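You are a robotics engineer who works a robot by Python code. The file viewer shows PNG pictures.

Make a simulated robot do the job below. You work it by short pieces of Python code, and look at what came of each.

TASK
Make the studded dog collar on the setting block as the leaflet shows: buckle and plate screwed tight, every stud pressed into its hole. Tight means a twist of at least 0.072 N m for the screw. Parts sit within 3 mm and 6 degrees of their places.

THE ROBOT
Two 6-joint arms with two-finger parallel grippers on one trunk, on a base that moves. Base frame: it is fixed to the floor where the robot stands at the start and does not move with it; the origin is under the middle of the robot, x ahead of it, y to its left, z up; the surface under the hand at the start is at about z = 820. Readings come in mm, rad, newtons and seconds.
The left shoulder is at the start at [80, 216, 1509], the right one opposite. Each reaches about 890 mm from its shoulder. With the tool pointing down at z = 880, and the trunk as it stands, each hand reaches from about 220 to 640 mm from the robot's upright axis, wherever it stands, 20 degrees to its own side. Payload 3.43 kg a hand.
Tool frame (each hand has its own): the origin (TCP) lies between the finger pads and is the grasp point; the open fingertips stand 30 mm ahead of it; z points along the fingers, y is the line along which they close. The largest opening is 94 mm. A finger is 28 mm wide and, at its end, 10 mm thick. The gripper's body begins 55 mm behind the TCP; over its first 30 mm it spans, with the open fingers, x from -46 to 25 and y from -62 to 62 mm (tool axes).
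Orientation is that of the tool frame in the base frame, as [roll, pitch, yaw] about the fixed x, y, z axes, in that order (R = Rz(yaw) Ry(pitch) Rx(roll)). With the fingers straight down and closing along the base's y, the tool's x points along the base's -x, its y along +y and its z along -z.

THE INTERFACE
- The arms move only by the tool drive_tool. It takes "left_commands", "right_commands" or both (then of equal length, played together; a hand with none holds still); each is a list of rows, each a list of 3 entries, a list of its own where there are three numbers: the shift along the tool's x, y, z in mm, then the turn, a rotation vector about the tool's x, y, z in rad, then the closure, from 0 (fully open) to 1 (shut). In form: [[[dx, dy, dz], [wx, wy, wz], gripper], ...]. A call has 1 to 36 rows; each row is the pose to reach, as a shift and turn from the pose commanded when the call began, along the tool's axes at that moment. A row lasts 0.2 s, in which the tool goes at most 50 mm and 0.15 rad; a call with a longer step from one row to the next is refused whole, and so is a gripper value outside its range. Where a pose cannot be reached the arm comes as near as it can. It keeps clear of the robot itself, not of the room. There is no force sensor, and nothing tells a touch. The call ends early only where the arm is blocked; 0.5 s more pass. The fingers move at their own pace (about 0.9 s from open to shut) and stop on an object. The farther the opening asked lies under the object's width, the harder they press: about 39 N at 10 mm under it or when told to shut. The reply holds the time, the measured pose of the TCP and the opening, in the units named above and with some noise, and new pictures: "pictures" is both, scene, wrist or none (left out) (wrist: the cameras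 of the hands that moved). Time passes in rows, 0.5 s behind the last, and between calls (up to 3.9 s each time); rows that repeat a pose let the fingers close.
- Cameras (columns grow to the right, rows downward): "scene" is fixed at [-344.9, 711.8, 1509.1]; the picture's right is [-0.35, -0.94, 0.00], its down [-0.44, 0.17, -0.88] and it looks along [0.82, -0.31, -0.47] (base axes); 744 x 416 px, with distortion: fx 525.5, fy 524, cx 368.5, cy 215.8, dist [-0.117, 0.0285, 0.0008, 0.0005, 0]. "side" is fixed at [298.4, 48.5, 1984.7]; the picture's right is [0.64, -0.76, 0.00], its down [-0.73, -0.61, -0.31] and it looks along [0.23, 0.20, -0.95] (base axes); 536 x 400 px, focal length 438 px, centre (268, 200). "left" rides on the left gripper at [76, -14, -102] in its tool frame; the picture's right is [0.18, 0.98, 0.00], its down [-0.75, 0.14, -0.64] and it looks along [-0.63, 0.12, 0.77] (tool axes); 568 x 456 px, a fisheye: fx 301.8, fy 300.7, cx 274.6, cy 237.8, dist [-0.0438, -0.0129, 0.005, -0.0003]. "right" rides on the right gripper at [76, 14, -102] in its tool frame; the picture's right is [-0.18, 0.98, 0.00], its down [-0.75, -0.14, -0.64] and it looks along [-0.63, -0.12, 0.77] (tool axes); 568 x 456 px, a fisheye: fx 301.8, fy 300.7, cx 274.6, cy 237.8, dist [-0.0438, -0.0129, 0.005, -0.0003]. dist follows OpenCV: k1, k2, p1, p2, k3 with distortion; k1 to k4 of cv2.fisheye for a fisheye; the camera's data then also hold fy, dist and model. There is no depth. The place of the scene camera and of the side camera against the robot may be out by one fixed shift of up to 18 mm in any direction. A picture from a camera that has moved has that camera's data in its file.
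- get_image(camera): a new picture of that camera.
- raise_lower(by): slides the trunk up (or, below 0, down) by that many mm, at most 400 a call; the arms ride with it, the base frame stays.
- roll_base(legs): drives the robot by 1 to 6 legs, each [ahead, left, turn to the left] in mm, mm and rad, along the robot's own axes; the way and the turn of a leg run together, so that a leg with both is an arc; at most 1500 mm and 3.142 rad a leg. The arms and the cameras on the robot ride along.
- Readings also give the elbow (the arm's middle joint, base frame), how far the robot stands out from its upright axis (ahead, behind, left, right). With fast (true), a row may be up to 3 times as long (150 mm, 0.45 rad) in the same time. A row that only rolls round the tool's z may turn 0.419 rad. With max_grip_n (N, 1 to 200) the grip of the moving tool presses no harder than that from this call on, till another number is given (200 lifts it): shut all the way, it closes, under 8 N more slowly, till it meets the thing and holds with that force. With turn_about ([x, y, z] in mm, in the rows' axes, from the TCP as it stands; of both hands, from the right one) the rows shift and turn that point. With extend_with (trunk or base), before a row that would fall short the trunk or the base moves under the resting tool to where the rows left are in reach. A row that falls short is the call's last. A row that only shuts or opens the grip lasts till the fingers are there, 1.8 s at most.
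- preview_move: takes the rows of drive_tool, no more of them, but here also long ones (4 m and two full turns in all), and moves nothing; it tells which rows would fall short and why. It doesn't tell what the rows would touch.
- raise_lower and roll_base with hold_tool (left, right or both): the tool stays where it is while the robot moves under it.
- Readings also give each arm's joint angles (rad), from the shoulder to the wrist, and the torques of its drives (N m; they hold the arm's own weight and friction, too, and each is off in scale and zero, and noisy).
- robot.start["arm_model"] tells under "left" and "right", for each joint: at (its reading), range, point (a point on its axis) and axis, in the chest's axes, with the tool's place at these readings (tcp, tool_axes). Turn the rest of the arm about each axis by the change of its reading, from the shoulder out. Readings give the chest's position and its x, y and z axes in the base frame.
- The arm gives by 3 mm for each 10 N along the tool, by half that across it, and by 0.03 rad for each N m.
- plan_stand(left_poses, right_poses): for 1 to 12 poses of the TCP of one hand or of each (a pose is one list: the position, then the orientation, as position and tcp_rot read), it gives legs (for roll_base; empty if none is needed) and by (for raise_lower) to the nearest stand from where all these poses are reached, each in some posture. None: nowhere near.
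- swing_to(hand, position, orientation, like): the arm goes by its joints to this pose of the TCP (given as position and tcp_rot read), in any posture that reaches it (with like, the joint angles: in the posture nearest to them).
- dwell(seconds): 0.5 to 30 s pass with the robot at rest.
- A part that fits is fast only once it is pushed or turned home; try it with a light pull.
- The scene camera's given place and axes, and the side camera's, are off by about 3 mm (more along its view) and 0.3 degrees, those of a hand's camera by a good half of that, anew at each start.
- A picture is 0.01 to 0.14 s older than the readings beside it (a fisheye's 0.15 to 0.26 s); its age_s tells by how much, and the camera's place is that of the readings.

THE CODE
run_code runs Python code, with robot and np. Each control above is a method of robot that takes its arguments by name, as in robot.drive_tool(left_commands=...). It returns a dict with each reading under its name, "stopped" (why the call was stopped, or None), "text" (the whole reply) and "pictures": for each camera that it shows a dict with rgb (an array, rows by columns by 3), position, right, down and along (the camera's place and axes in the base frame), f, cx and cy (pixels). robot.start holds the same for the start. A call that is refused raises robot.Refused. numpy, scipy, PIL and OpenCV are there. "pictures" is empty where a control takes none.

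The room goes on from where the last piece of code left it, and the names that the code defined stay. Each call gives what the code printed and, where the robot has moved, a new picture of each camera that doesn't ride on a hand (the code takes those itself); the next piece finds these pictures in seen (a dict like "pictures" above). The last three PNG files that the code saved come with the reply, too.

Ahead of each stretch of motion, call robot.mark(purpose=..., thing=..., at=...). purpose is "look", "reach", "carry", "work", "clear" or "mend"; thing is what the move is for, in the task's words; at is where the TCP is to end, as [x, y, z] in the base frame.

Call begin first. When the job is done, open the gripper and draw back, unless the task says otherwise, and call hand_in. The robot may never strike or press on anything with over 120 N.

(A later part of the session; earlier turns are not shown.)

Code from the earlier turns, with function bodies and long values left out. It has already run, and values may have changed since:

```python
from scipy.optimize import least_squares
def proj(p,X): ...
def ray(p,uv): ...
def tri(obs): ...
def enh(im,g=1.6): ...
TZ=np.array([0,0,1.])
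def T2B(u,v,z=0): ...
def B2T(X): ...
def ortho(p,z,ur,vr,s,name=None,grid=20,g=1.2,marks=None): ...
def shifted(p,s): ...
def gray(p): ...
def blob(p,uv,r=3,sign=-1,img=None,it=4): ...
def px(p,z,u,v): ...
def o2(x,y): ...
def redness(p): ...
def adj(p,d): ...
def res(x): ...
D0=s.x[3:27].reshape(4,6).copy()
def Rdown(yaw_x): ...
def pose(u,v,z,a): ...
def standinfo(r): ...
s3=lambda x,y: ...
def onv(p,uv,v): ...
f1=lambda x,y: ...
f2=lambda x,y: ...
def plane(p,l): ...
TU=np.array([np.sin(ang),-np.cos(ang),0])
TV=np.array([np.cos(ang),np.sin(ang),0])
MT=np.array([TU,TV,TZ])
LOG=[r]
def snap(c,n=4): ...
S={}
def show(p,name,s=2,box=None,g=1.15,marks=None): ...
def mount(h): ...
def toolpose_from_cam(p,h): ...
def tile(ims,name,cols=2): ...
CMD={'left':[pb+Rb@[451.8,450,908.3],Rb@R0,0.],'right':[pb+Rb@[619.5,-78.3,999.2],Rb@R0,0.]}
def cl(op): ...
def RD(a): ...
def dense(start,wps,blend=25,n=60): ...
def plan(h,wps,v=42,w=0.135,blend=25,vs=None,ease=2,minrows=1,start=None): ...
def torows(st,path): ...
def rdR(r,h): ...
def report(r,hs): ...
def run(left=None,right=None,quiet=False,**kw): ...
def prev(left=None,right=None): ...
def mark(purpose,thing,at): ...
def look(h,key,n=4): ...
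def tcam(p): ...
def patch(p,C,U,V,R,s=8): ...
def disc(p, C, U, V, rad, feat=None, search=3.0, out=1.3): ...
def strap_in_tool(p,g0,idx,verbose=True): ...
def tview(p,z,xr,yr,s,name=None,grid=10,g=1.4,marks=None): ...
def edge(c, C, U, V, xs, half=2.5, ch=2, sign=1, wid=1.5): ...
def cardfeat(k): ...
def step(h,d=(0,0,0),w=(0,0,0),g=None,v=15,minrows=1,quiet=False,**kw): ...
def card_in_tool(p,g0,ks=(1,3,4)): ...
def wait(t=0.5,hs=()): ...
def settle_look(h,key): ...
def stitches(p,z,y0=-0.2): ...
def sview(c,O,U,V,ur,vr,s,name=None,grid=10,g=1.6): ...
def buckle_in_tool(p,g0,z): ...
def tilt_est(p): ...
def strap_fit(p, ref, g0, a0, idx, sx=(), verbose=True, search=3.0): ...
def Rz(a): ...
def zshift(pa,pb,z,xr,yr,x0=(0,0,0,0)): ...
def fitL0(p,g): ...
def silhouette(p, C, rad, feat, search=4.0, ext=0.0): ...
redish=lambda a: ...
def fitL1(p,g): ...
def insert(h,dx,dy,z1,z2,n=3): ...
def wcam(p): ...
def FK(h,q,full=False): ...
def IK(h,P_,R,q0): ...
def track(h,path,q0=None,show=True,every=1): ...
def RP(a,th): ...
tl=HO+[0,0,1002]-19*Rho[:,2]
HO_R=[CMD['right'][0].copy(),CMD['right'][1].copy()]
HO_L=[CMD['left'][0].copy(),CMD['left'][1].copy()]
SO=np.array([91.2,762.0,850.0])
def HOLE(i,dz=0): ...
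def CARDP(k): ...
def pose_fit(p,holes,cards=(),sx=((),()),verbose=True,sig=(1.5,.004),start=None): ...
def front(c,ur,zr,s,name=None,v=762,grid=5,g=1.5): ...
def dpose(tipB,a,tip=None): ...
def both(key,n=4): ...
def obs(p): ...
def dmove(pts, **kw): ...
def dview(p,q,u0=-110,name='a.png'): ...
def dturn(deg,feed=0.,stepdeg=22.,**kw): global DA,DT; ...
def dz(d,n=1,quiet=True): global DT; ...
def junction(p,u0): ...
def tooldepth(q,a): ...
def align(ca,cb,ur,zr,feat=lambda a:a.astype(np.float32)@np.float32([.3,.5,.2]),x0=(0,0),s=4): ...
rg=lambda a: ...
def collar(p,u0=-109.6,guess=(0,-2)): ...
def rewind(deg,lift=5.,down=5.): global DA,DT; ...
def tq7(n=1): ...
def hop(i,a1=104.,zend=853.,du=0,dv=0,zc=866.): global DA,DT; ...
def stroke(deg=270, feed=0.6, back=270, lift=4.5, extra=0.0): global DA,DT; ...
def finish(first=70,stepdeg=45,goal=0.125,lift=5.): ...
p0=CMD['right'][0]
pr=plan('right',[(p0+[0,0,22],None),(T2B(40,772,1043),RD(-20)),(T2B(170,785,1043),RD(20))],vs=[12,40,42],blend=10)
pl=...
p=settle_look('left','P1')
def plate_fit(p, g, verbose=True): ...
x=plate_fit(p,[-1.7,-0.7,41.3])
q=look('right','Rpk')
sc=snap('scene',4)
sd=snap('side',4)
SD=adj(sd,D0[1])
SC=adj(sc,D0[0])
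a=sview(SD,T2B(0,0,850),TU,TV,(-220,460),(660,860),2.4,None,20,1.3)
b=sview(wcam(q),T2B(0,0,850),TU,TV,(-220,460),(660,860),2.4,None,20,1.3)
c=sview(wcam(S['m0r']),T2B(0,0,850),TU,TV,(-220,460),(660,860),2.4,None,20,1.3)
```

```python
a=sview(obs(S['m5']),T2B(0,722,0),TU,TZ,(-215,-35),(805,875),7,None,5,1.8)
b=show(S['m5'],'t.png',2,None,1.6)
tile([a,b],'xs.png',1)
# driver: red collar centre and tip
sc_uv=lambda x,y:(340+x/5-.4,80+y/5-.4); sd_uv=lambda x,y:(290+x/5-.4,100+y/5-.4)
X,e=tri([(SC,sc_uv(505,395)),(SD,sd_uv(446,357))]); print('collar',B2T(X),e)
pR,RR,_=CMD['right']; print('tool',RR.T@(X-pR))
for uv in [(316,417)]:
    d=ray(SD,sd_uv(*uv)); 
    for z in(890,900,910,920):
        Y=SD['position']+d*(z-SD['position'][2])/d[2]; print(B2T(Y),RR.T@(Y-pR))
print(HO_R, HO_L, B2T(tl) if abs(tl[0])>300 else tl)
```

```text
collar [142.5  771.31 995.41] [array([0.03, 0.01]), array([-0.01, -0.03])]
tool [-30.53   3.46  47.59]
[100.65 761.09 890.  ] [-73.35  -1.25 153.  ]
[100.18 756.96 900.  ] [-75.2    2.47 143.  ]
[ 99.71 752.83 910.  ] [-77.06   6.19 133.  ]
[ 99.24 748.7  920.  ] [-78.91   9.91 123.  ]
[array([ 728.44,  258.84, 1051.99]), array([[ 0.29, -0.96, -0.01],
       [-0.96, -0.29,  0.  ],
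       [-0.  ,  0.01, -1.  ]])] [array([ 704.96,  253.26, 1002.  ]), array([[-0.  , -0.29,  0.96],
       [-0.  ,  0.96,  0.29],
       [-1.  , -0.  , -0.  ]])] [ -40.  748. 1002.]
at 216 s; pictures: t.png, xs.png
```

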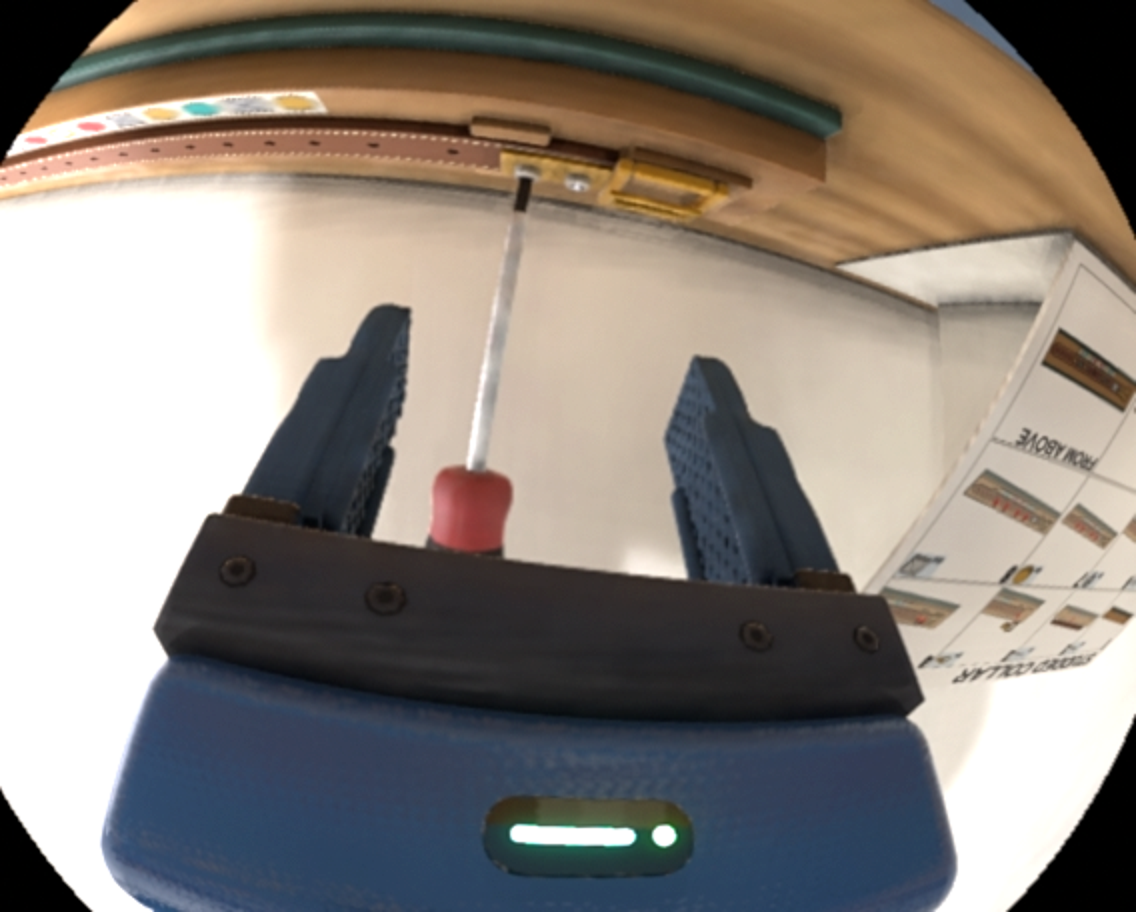

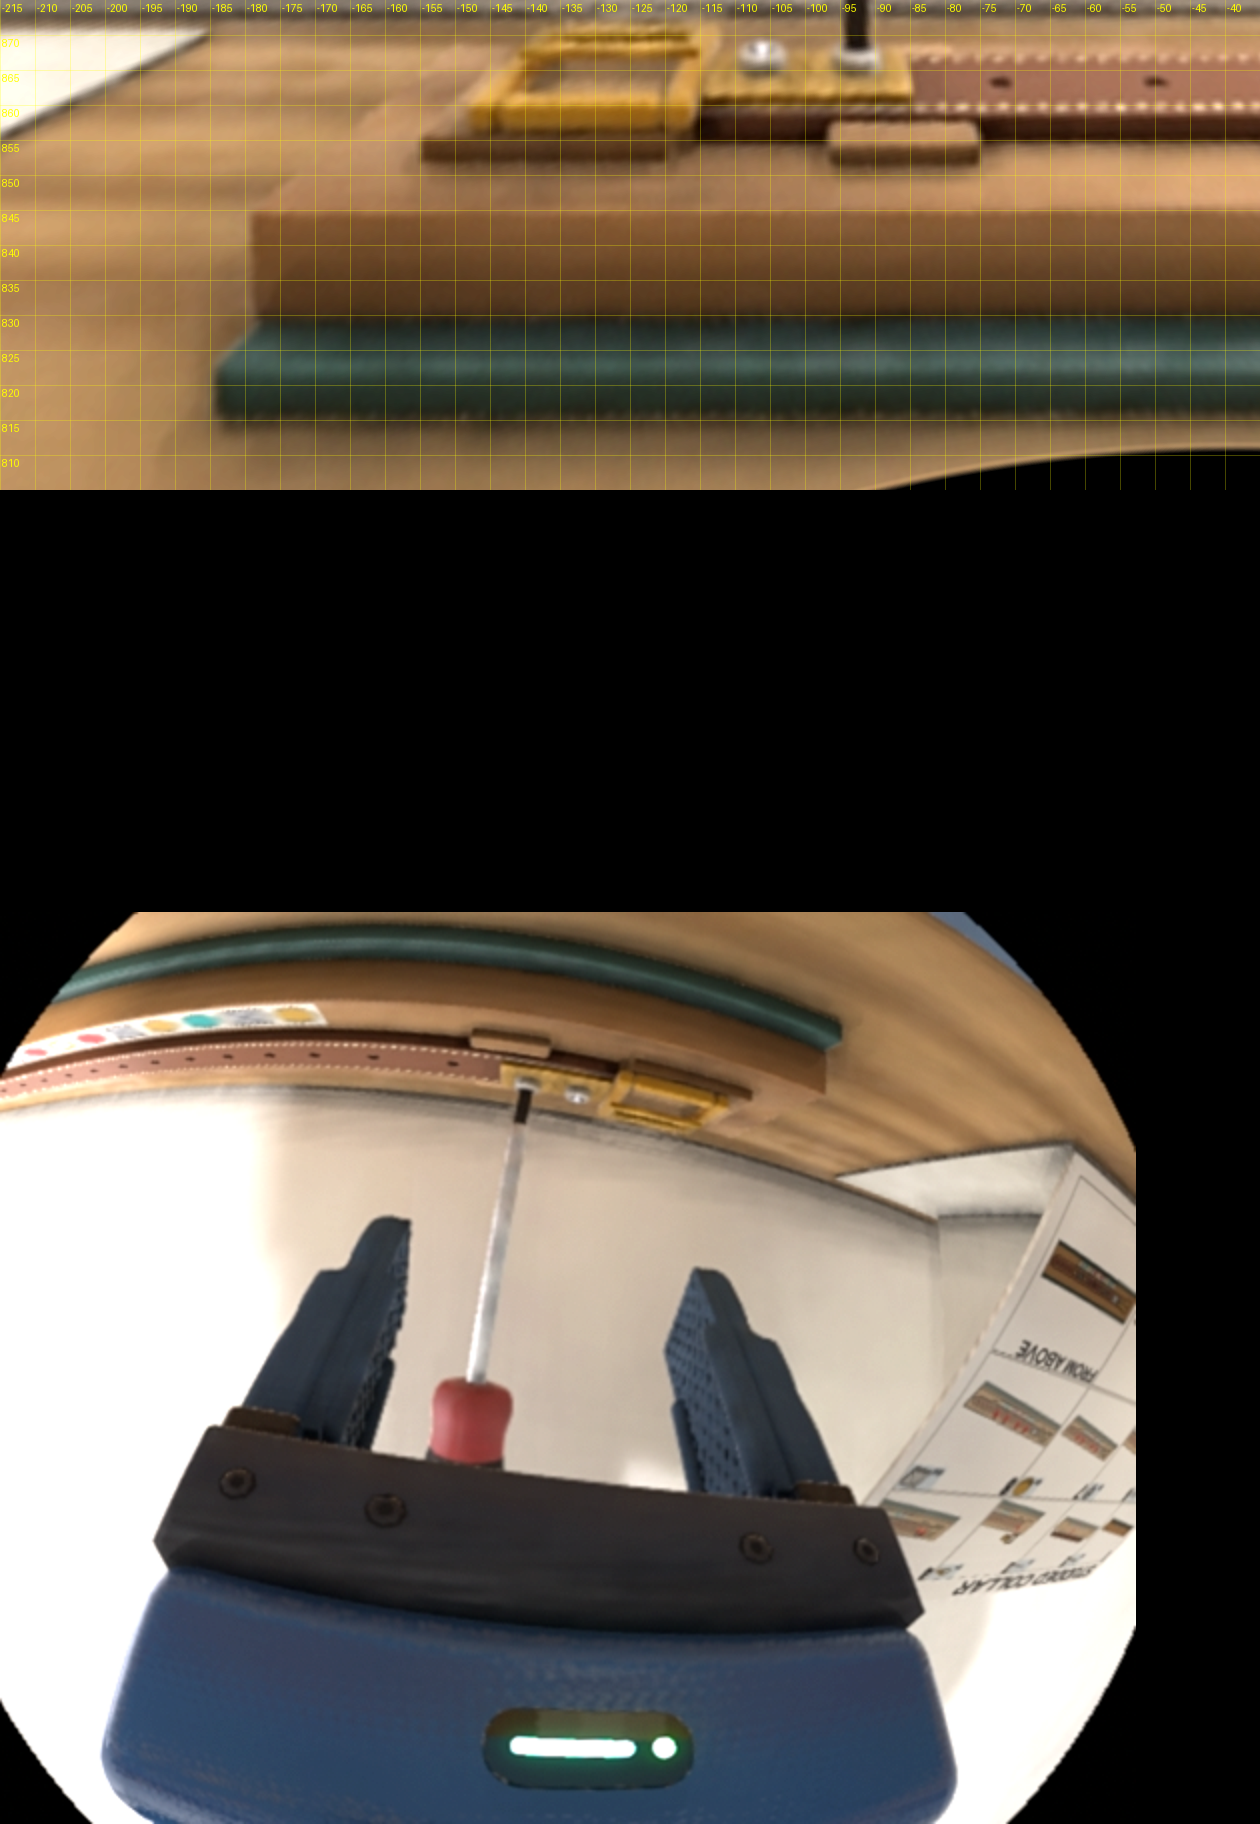

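```python
for r_ in pr: print(B2T(r_[0]).round(1), round(np.degrees(np.arctan2(r_[1][:,0]@TV,r_[1][:,0]@TU)),1))
print(B2T(p0))
show(q,'rq.png',4,(180,130,380,330),1.5)
a=show(sc,'t2.png',10,(415,95,485,185),1.5); b=show(sd,'t2.png',10,(340,130,430,200),1.5); tile([a,b],'drv3.png')
```

```text
[ -91.3  763.  1026. ] -54.0
[ -91.1  763.  1035.6] -54.0
[ -75.8  764.1 1043.2] -50.0
[ -46.   766.1 1043.2] -42.3
[ -16.2  768.1 1043.1] -34.6
[  13.6  770.2 1043.1] -26.8
[  42.8  772.3 1043. ] -19.1
[  67.9  774.8 1043. ] -11.4
[  93.   777.3 1043. ] -3.7
[ 118.1  779.8 1043. ] 4.0
[ 143.1  782.3 1043. ] 11.7
[ 161.   784.1 1043. ] 17.2
[ 170.  785. 1043.] 20.0
[ -91.3   763.   1021.26]
at 216 s; pictures: rq.png, t2.png, drv3.png
```

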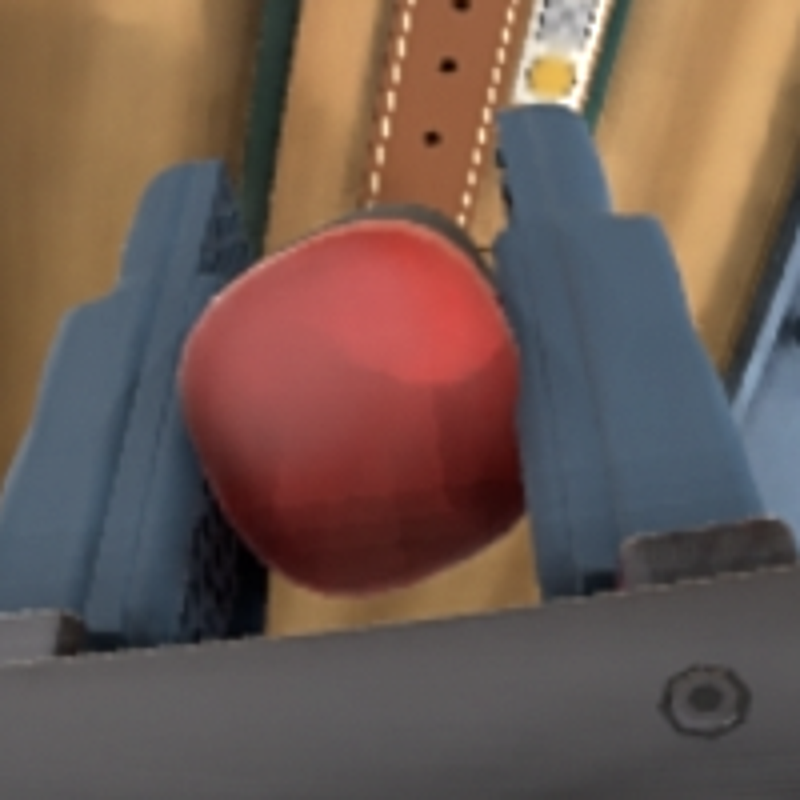

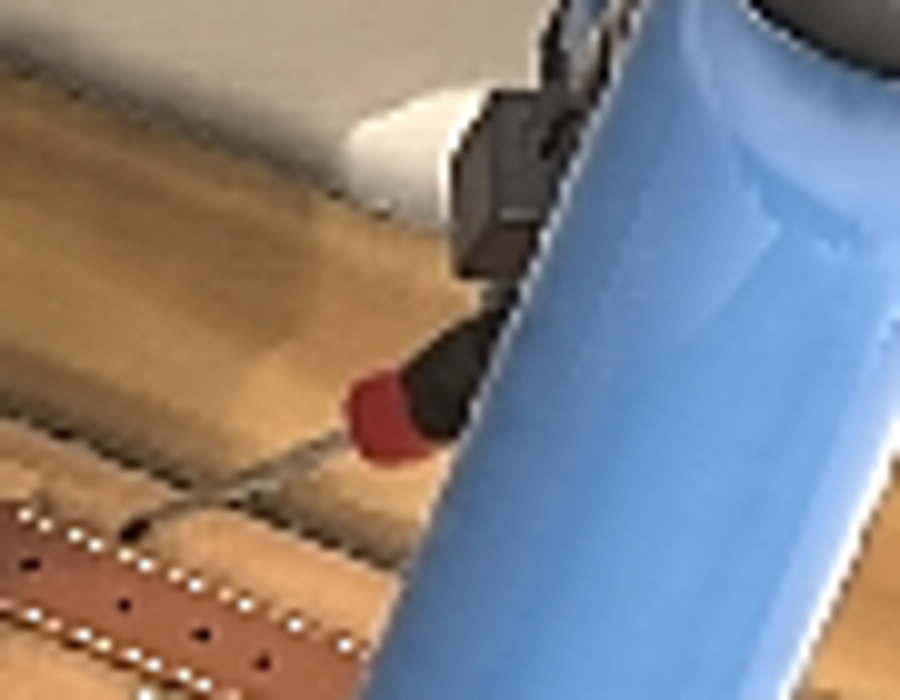

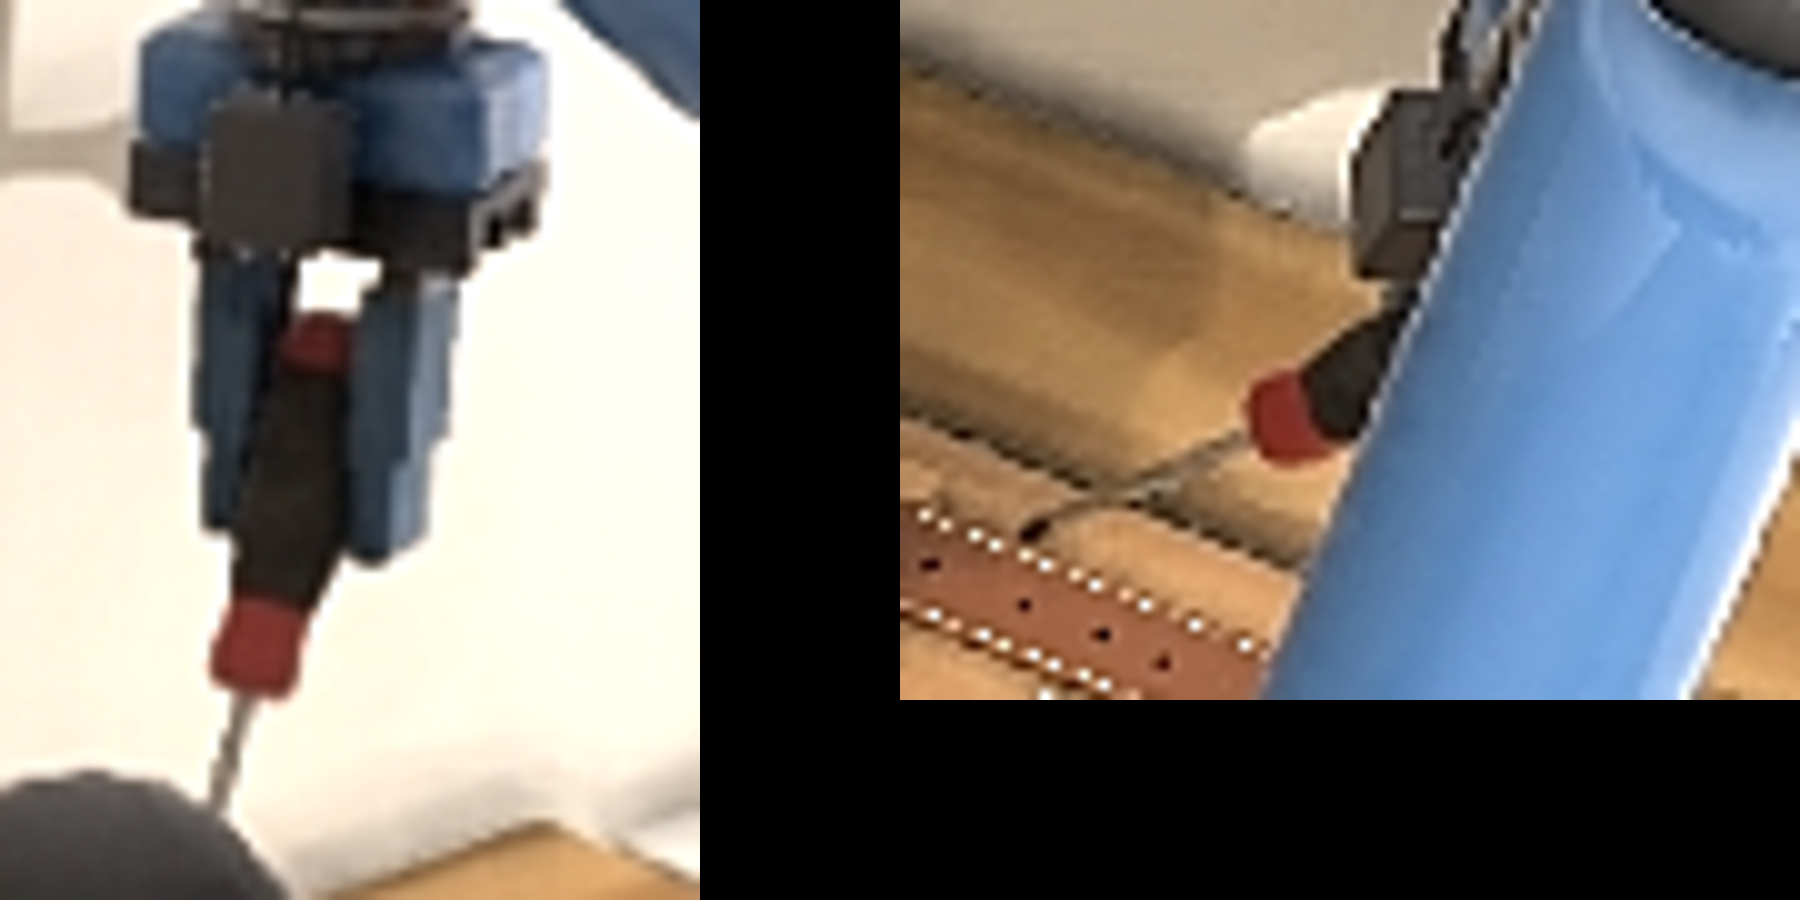

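```python
print(SO)
for pit in(0,12,-12):
    R_=RP(-0.35,pit); print(pit,MT@R_[:,2])
    pl=plan('left',[(T2B(-135,560,901),None,cl(60)),(T2B(-60,690,905),R_,0.),(T2B(-18,759.7,900),R_,0.),(T2B(-18,759.7,865),R_,0.)],blend=15)
    prev(left=pl)
```

```text
[ 91.2 762.  850. ]
0 [ 0.  0. -1.]
preview 10 rows: left hand would fall short: row 10 (row 10: the arm is stretched; short by 9.0 mm and 0.0 rad; the last pose is in reach with the trunk moved by -50.0 mm; with extend_with the robot looks for a place from which the rows are in reach)
12 [-0.21  0.   -0.98]
preview 10 rows: left hand would fall short: row 9, 10 (row 9: the arm is stretched; short by 21.0 mm and 0.0 rad; the last pose is in reach with the trunk moved by -100.0 mm; with extend_with the robot looks for a place from which the rows are in reach)
-12 [ 0.21 -0.   -0.98]
preview 10 rows: every row is in reach
at 216 s; pictures: scene, side
```

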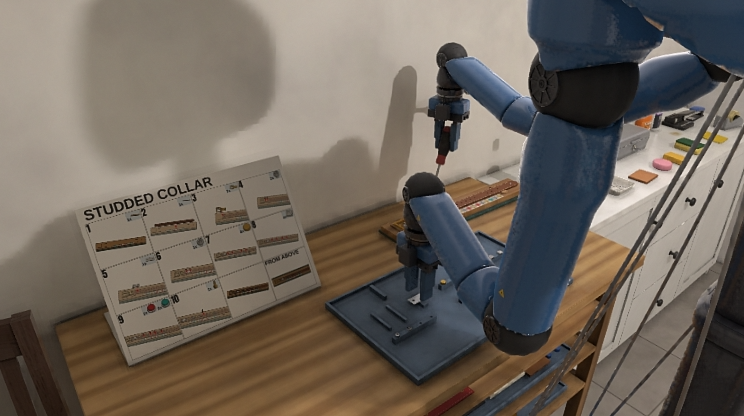

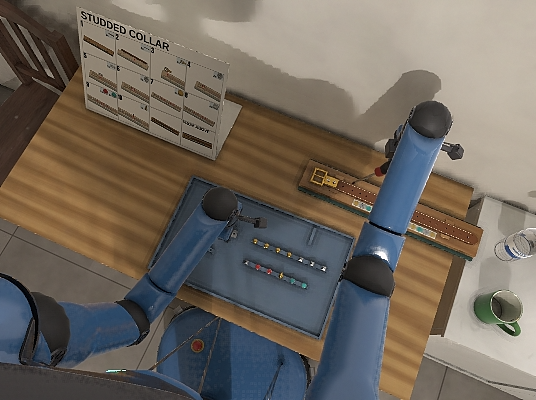

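```python
Rbk=RP(-0.35,-15)
pl=plan('left',[(T2B(-140,550,901),None,cl(50)),(T2B(-50,715,905),Rbk,0.),(T2B(-22,759.7,899),Rbk,0.),(T2B(-22,759.7,886),Rbk,0.)],blend=12,vs=[30,42,30,14])
print([B2T(x[0]).round() for x in pl])
r=prev(left=pl)
mark('mend','setting block',T2B(-22,759.7,866))
run(left=pl); p=settle_look('left','B1')
sview(wcam(p),T2B(0,0,846),TU,TV,(-60,200),(690,830),6,'b1.png',10,1.3)
show(p,'b1r.png',2,None,1.3)
```

```text
[array([-150.,  530.,  884.]), array([-142.,  546.,  897.]), array([-126.,  576.,  902.]), array([-108.,  609.,  902.]), array([-90., 642., 903.]), array([-72., 675., 904.]), array([-54., 708., 905.]), array([-39., 732., 903.]), array([-25., 755., 899.]), array([-22., 760., 890.]), array([-22., 760., 886.])]
preview 11 rows: every row is in reach
left t 219.0 cmd [-22.  759.7 886. ] err [-2.39  0.47 -2.9 ] mrad [-0.58 -1.2   2.28] open 92.4 q [-0.291, 0.803, 0.0, 0.674, 0.255, -1.407, 1.826] tq [-1.19, 20.3, 0.07, 4.4, 0.53, 0.08, 0.05] chest 1373.0 
["left joints allow a turn about the tool's z of: [4.712, -1.047]"]
B1 campose-cmd [-2.28  0.63  0.56] [-1.13 -1.31  1.53]
at 220 s; pictures: scene, side, b1.png, b1r.png
```

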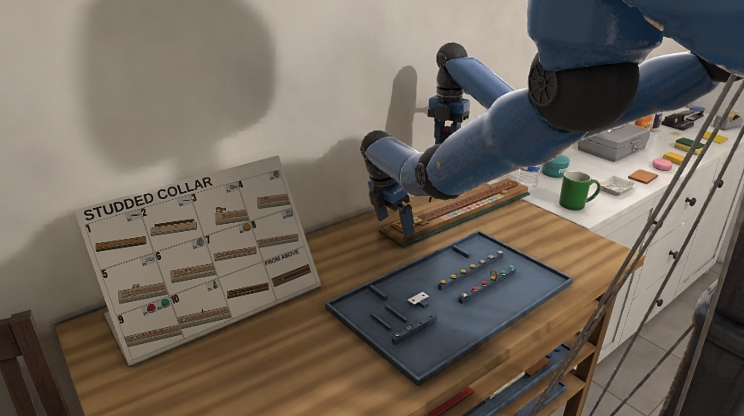

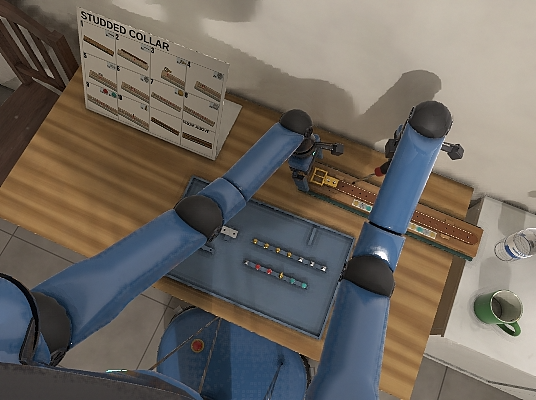

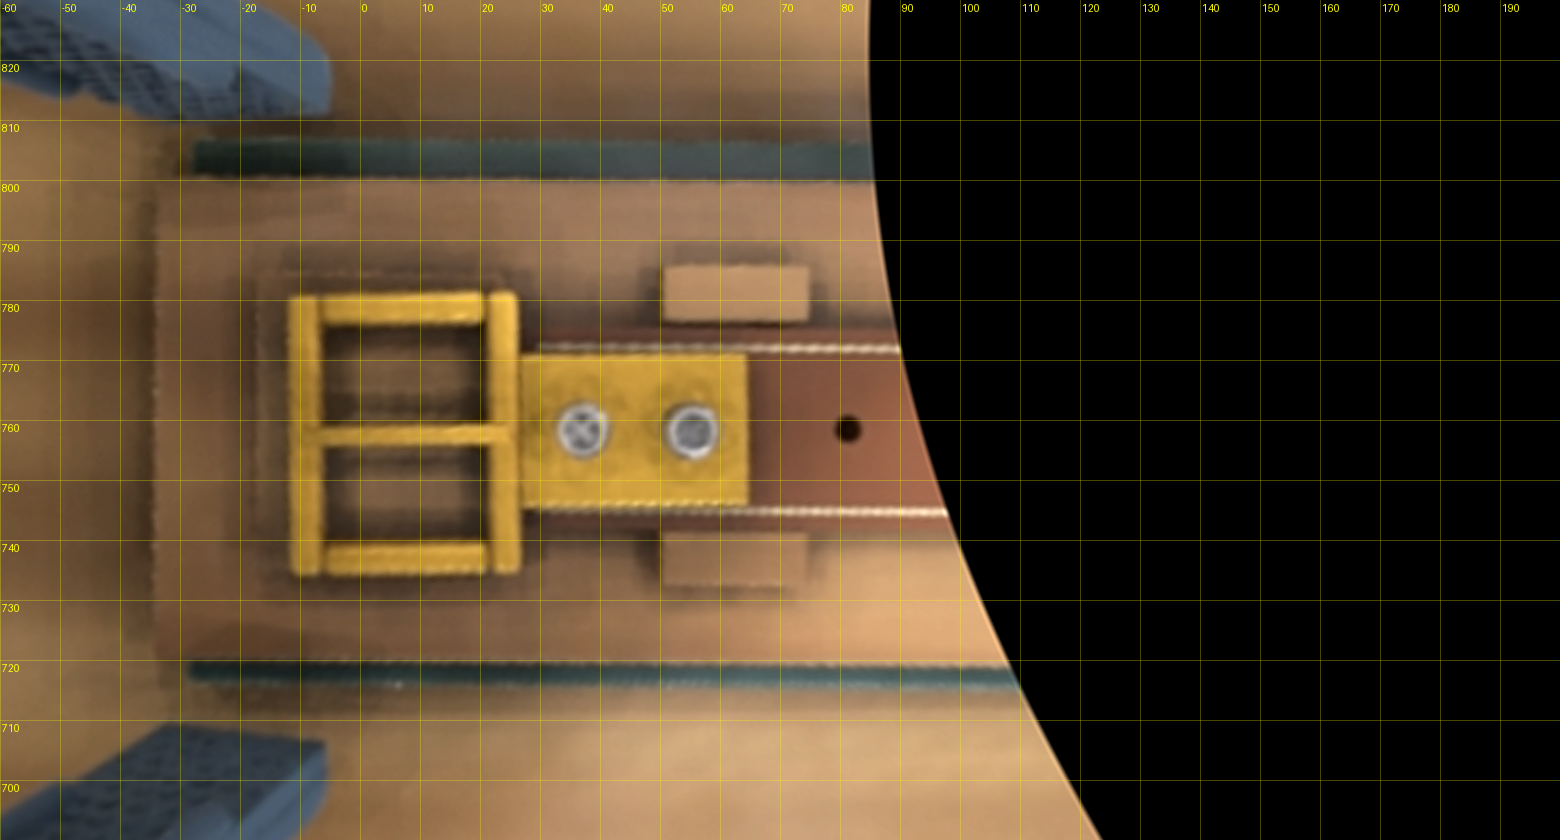

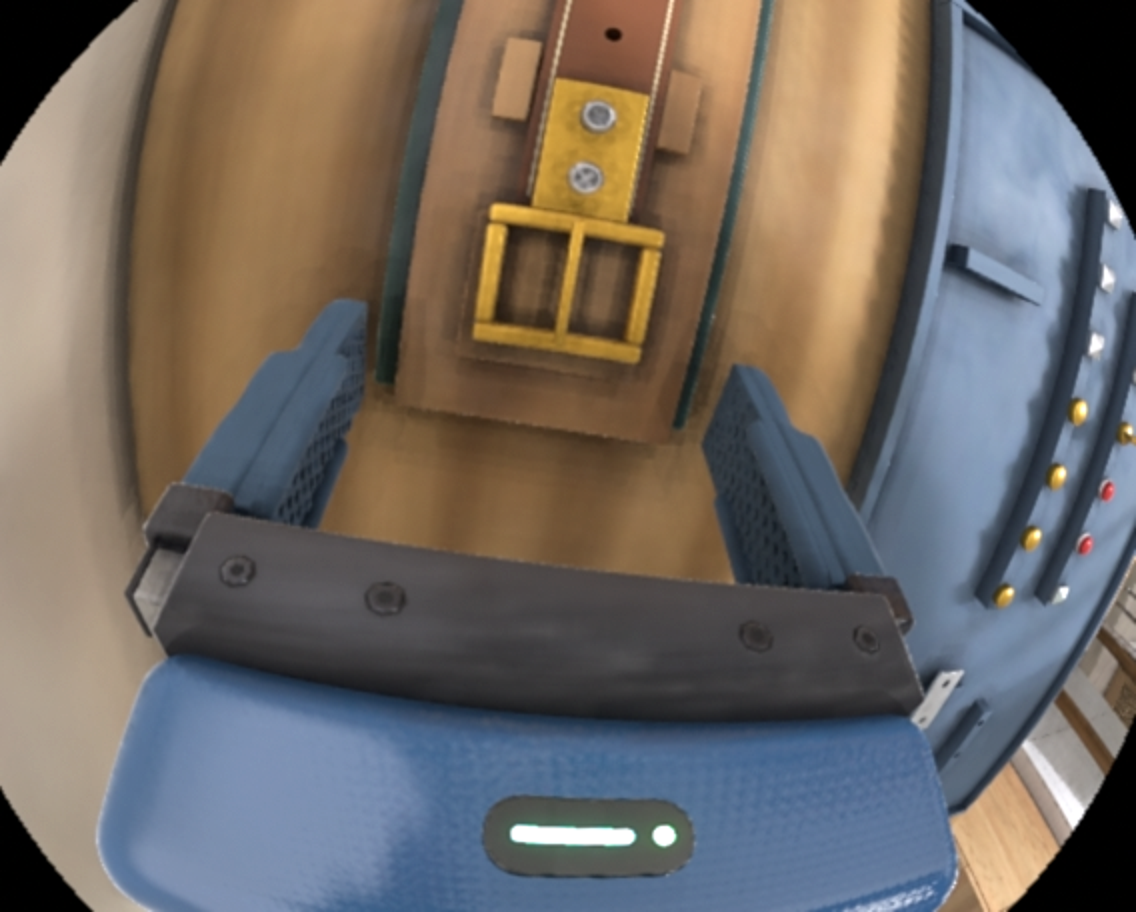

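```python
pl=plan('left',[(T2B(-21,760.0,866),Rbk,0.)],v=12)
run(left=pl+[[pl[-1][0],Rbk,cl(68)]],max_grip_n=200)
p=look('left','B2'); print(LOG[-1]['left_opening'])
```

```text
left t 221.4 cmd [-21. 760. 866.] err [-1.72  0.5  -1.  ] mrad [-0.58 -1.2   2.28] open 79.7 q [-0.295, 0.845, 0.0, 0.531, 0.262, -1.311, 1.801] tq [-0.29, 21.42, 0.4, 4.54, 0.52, 0.48, 0.01] chest 1372.9 
["left joints allow a turn about the tool's z of: [4.712, -1.047]"]
B2 campose-cmd [-1.55  0.66  0.11] [-1.56 -0.45 -0.6 ]
79.7
at 221 s; pictures: scene, side
```

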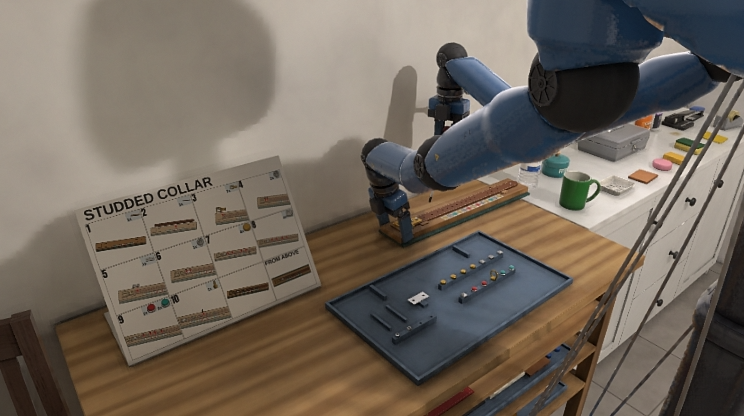

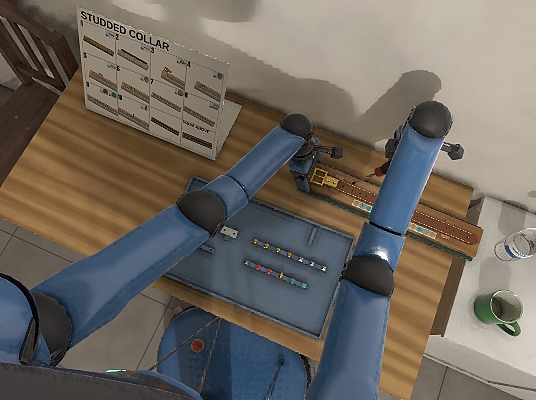

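```python
Rb2=RP(0.0,-15)
mark('mend','setting block',T2B(-167.5,762,866))
pl=plan('left',[(T2B(-167.5,762.0,866.3),Rb2,None)],v=20)
run(left=pl); p=settle_look('left','B3')
q=look('right','Rpk2'); sd=snap('side',4); SD=adj(sd,D0[1]); S['sd_pk2']=sd
a=sview(SD,T2B(0,0,850),TU,TV,(-220,400),(690,830),2.6,None,20,1.3)
b=sview(wcam(q),T2B(0,0,850),TU,TV,(-220,400),(690,830),2.6,None,20,1.3)
c=sview(wcam(p),T2B(0,0,850),TU,TV,(-220,400),(690,830),2.6,None,20,1.3)
tile([a,b,c],'blk2.png',1)
def holes_in(c,idx,du=0,search=4):
    out=[]
    for i in idx:
        C=disc(c,HOLE(i)+du*TU,TU,TV,2.1,search=search,out=2)
        if C is not None: out.append(np.r_[i,(MT@(C-HOLE(i)))[:2]])
    return np.array(out)
print(holes_in(wcam(q),range(10,20)).round(2)); print(holes_in(wcam(p),[2]).round(2)); print(holes_in(SD,[2,3,4,5,6,7,8,9,10,11,12,13,14]).round(1))
```

```text
left t 223.9 cmd [-167.5  762.   866.3] err [ 6.69 -0.68 -0.9 ] mrad [  0.51 -11.2  -11.52] open 79.7 q [-0.056, 0.702, 0.0, 0.801, 0.274, -1.494, 1.595] tq [5.65, 17.92, 0.43, 5.23, -2.0, 0.38, 0.2] chest 1373.3 
["left joints allow a turn about the tool's z of: [4.538, -1.396]"]
B3 campose-cmd [ 6.51  0.42 -0.14] [ -0.43  -9.6  -10.89]
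Rpk2 campose-cmd [ 2.62 -1.01 -0.21] [-2.48 -0.57 -2.16]
[[10.   -5.05 -2.71]]
[]
[[13.   0.2  4.8]
 [14.  -2.9  4.6]]
at 224 s; pictures: scene, side, blk2.png
```

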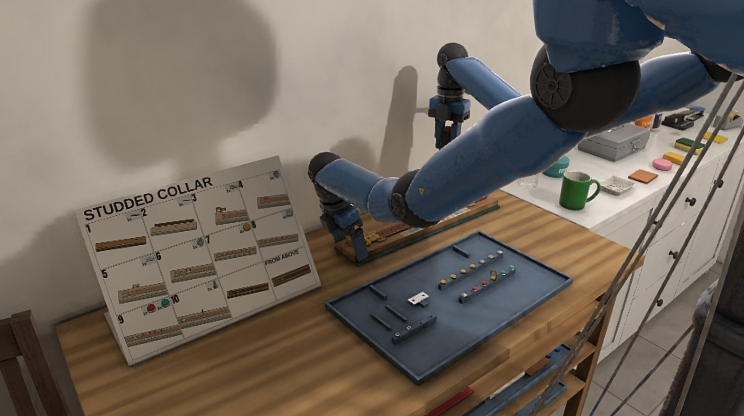

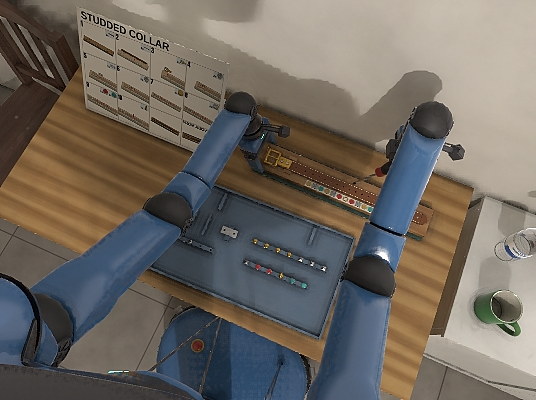

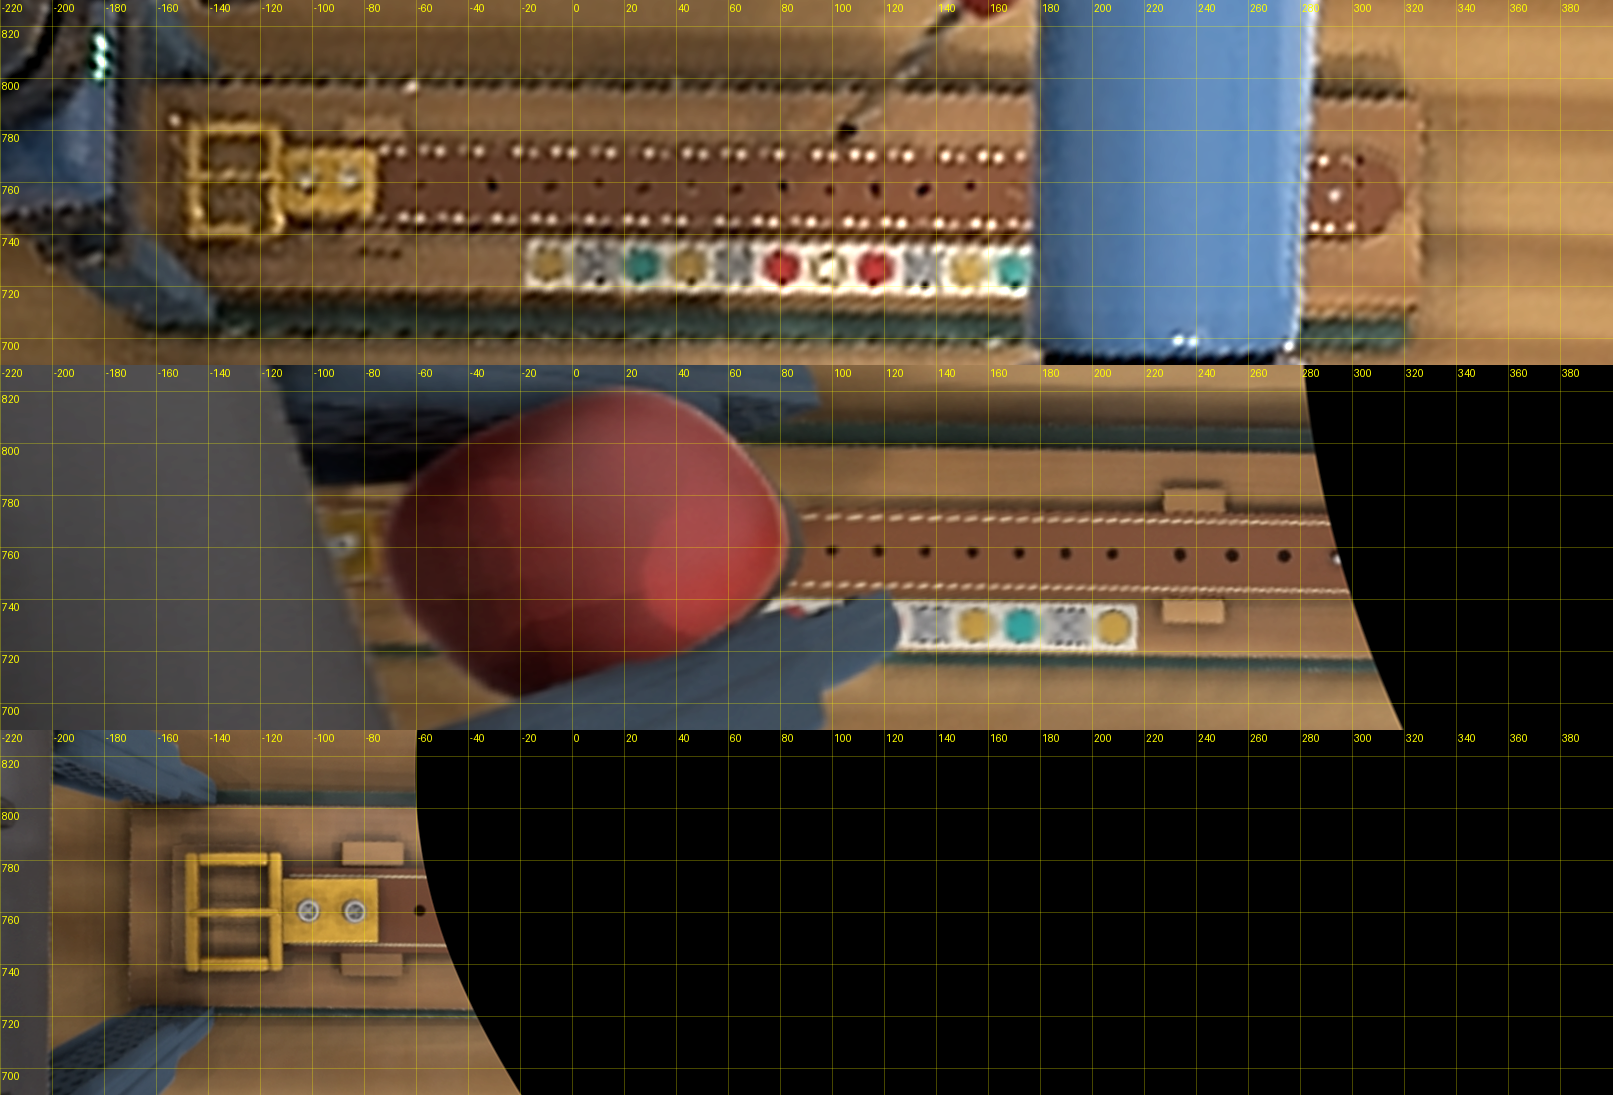

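```python
g=CMD['left'][2]
rows=[[T2B(-172,760.4,866.3),Rb2,g],[T2B(-177,758.6,866.3),Rb2,g],[T2B(-180.5,757.4,866.3),Rb2,g],[T2B(-180.5,757.4,866.3),Rb2,g],[T2B(-174.5,757.4,866.3),Rb2,g],[T2B(-174.5,757.4,866.3),Rb2,0.]]
run(left=rows)
mark('reach','plate',T2B(-153.6,522,866))
pl=plan('left',[(T2B(-174.5,757.4,902),Rb2,0.),(T2B(-158,570,900),RD(1.6),cl(45)),(T2B(-154,521.9,892),RD(1.6),cl(33)),(T2B(-154,521.9,877),RD(1.6),cl(32))],blend=10,vs=[16,42,30,12])
print([B2T(x[0]).round() for x in pl]); r=prev(left=pl)
```

```text
left t 226.1 cmd [-174.5  757.4  866.3] err [-0.87 -2.15 -3.1 ] mrad [-2.5  -1.21  4.65] open 93.8 q [-0.038, 0.67, 0.0, 0.862, 0.264, -1.522, 1.604] tq [-0.97, 18.22, 0.11, 4.4, 0.55, 0.15, 0.02] chest 1373.6 
["left joints allow a turn about the tool's z of: [4.538, -1.396]"]
[array([-175.,  757.,  873.]), array([-175.,  757.,  885.]), array([-174.,  752.,  901.]), array([-170.,  710.,  901.]), array([-167.,  669.,  901.]), array([-163.,  627.,  901.]), array([-159.,  585.,  900.]), array([-156.,  551.,  897.]), array([-154.,  524.,  889.]), array([-154.,  522.,  881.]), array([-154.,  522.,  877.])]
preview 11 rows: every row is in reach
at 226 s; pictures: scene, side
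```

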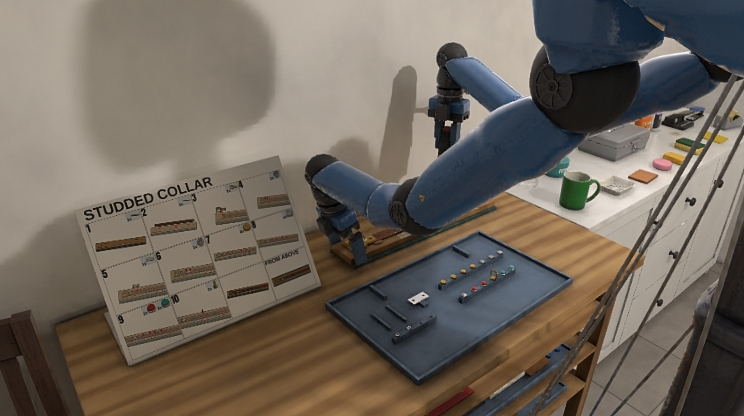

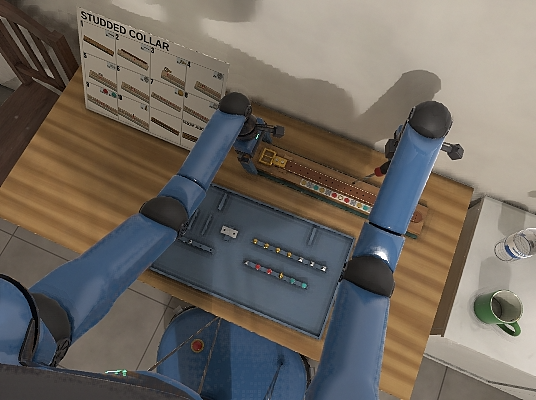

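```python
pB=look('left','B4')
run(left=pl); p=settle_look('left','P2')
x=plate_fit(p,[-1.7,-0.7,42.5])
q=look('right','Rpk3'); sd=snap('side',6); SD=adj(sd,D0[1]); S['sd_pk3']=sd
a=sview(SD,T2B(0,0,850),TU,TV,(-220,400),(690,830),2.6,None,20,1.3)
b=sview(wcam(q),T2B(0,0,850),TU,TV,(-220,400),(690,830),2.6,None,20,1.3)
c=sview(wcam(pB),T2B(0,0,850),TU,TV,(-220,400),(690,830),2.6,None,20,1.3)
tile([a,b,c],'blk3.png',1)
SO_old=SO.copy(); SO[:2]=[91.2-5,757.5]
print(holes_in(wcam(q),range(11,20)).round(2)); print(holes_in(wcam(pB),[2]).round(2)); print(holes_in(SD,[2,3,4,5,6,7,8,9,10,11,12,13,14]).round(1))
```

```text
B4 campose-cmd [ 0.55 -1.15  0.52] [-0.82  0.02  5.4 ]
left t 228.6 cmd [-154.   521.9  877. ] err [-0.65  1.73 -1.9 ] mrad [-0.59 -0.02 -1.6 ] open 32.6 q [-0.278, 0.0, 0.0, 1.908, -0.002, -1.906, 1.874] tq [-1.44, 7.5, 0.46, 4.53, 0.34, 0.05, 0.03] chest 1373.3 
["left joints allow a turn about the tool's z of: [4.887, -1.047]"]
P2 campose-cmd [-0.59  0.96  0.62] [ 0.42  0.34 -3.1 ]
plate [-0.9  -0.79 42.17] yaw 2.8739183671446487
Rpk3 campose-cmd [ 0.06 -2.03  0.76] [-2.93 -2.27 -0.42]
[[11.   -0.95 -1.85]
 [12.   -0.86 -1.71]
 [13.   -0.98 -1.78]
 [14.   -0.91 -1.8 ]
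 [15.   -1.06 -1.74]
 [16.   -0.94 -1.75]
 [17.   -0.91 -1.86]
 [18.   -0.93 -2.01]
 [19.   -0.76 -1.93]]
[]
[[ 2.  -0.9 -1.2]
 [ 3.  -0.7 -2. ]
 [ 4.  -1.2 -1.8]
 [ 5.   0.3 -0.1]
 [ 6.  -1.2 -1. ]
 [ 7.  -0.7 -1.1]
 [ 8.  -0.9 -0.4]
 [ 9.  -1.  -1.7]
 [10.  -0.8 -2.9]
 [11.  -1.  -1.7]
 [12.  -1.  -1.5]
 [13.  -1.  -1.7]
 [14.  -1.9 -0.3]]
at 229 s; pictures: scene, side, blk3.png
```

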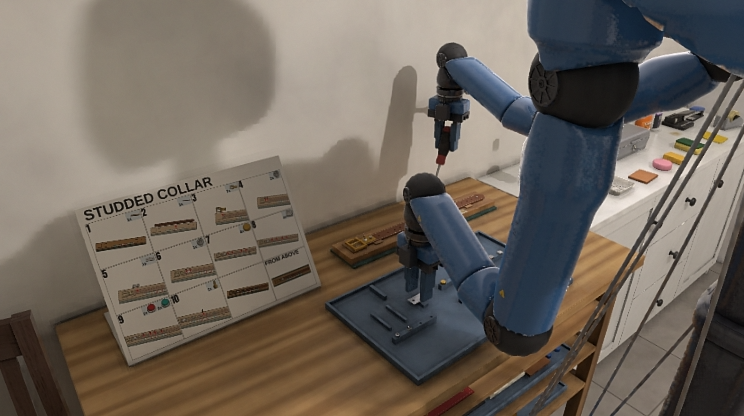

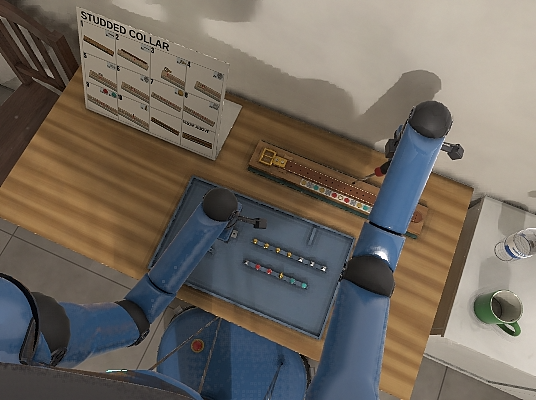

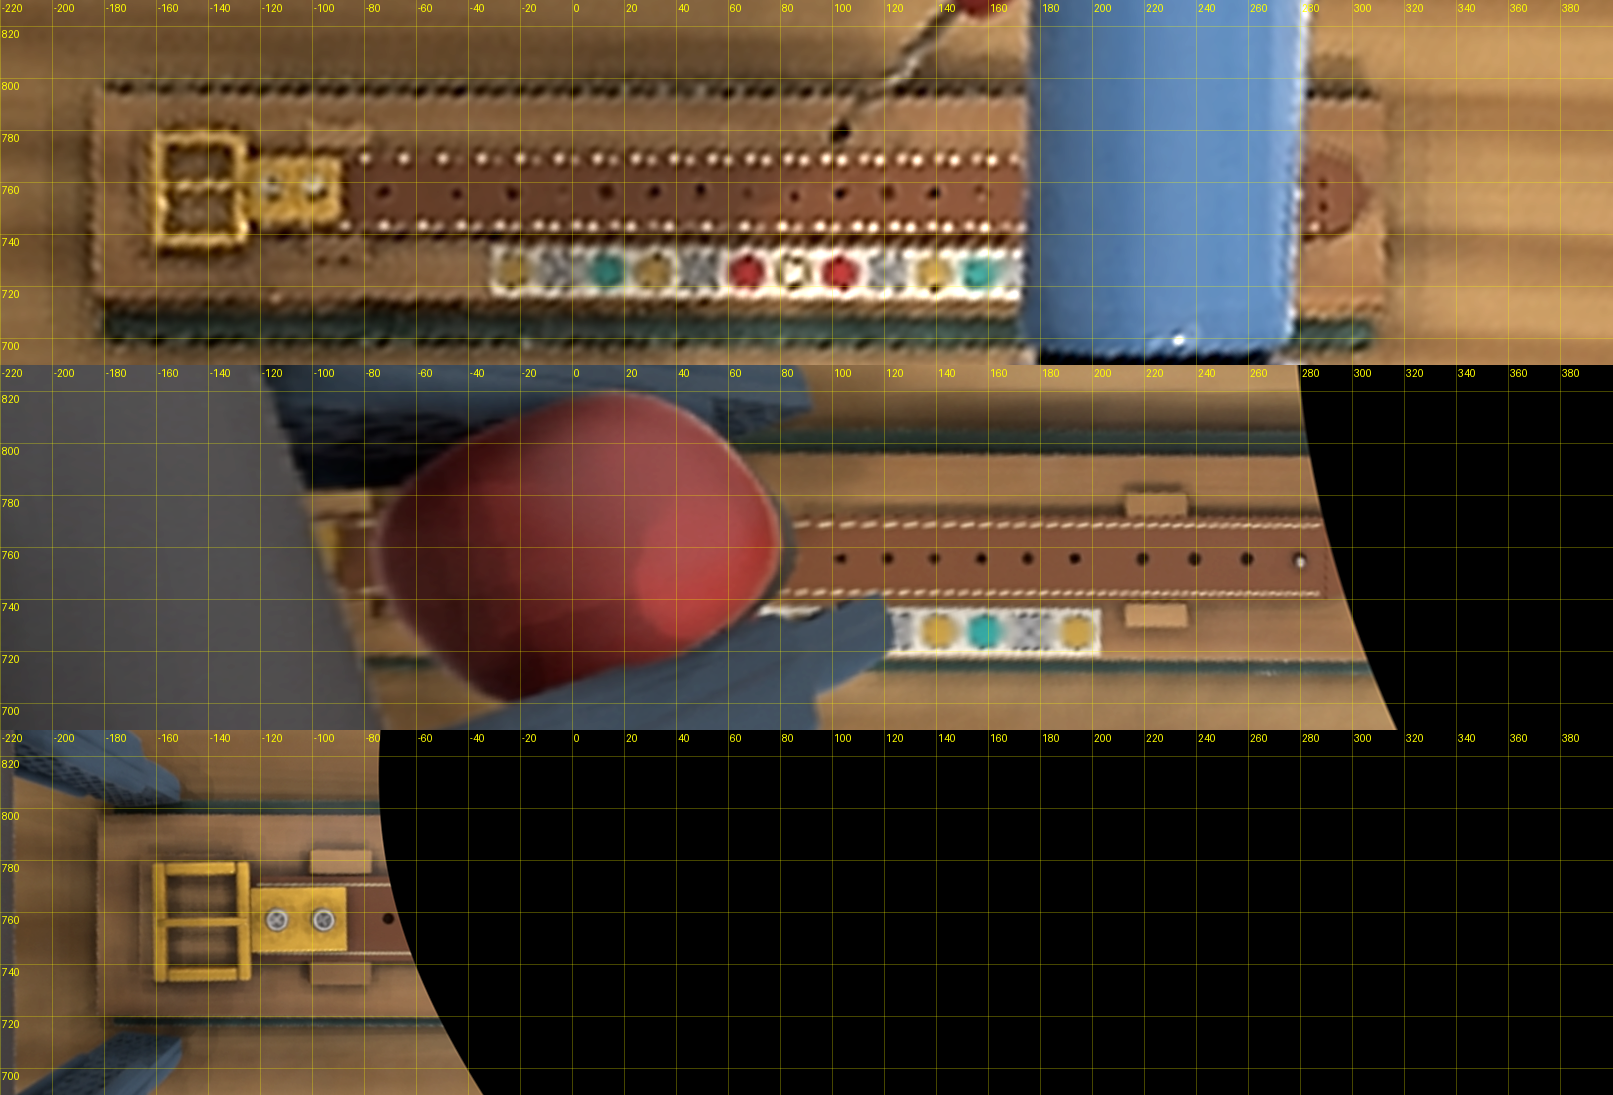

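```python
SO[:2]=[85.8,756.4]
dSO=SO-SO_old
def CARDP(k): return T2B(91.8+18*k+dSO[0],733.5+dSO[1],846.3)
step('left',(0.6,0,12.0),(0,0,0.003),cl(26),v=6)
p=settle_look('left','P3'); x=plate_fit(p,[-1.7,-0.7,30.5])
print(LOG[-1]['left_position'],LOG[-1]['left_joint torques'])
tview(p,x[2],(-35,35),(-25,25),16,'p3.png',5,1.3)
```

```text
left t 230.1 cmd [-153.4   521.92  865.  ] err [-0.73 -0.01 -2.8 ] mrad [-0.59 -0.02  1.4 ] open 25.8 q [-0.279, -0.005, 0.0, 1.876, -0.002, -1.871, 1.876] tq [-0.55, 7.05, -0.01, 4.19, 0.28, 0.16, 0.01] chest 1373.2 
["left joints allow a turn about the tool's z of: [4.887, -1.047]"]
P3 campose-cmd [-1.17  1.74  0.94] [-0.72  1.7  -0.38]
plate [-1.66 -0.63 30.72] yaw 0.6037216182528475
[455.7, 297.6, 862.2] [-0.83, 7.08, 0.33, 3.98, 0.27, 0.19, 0.02]
at 231 s; pictures: scene, side, p3.png
```

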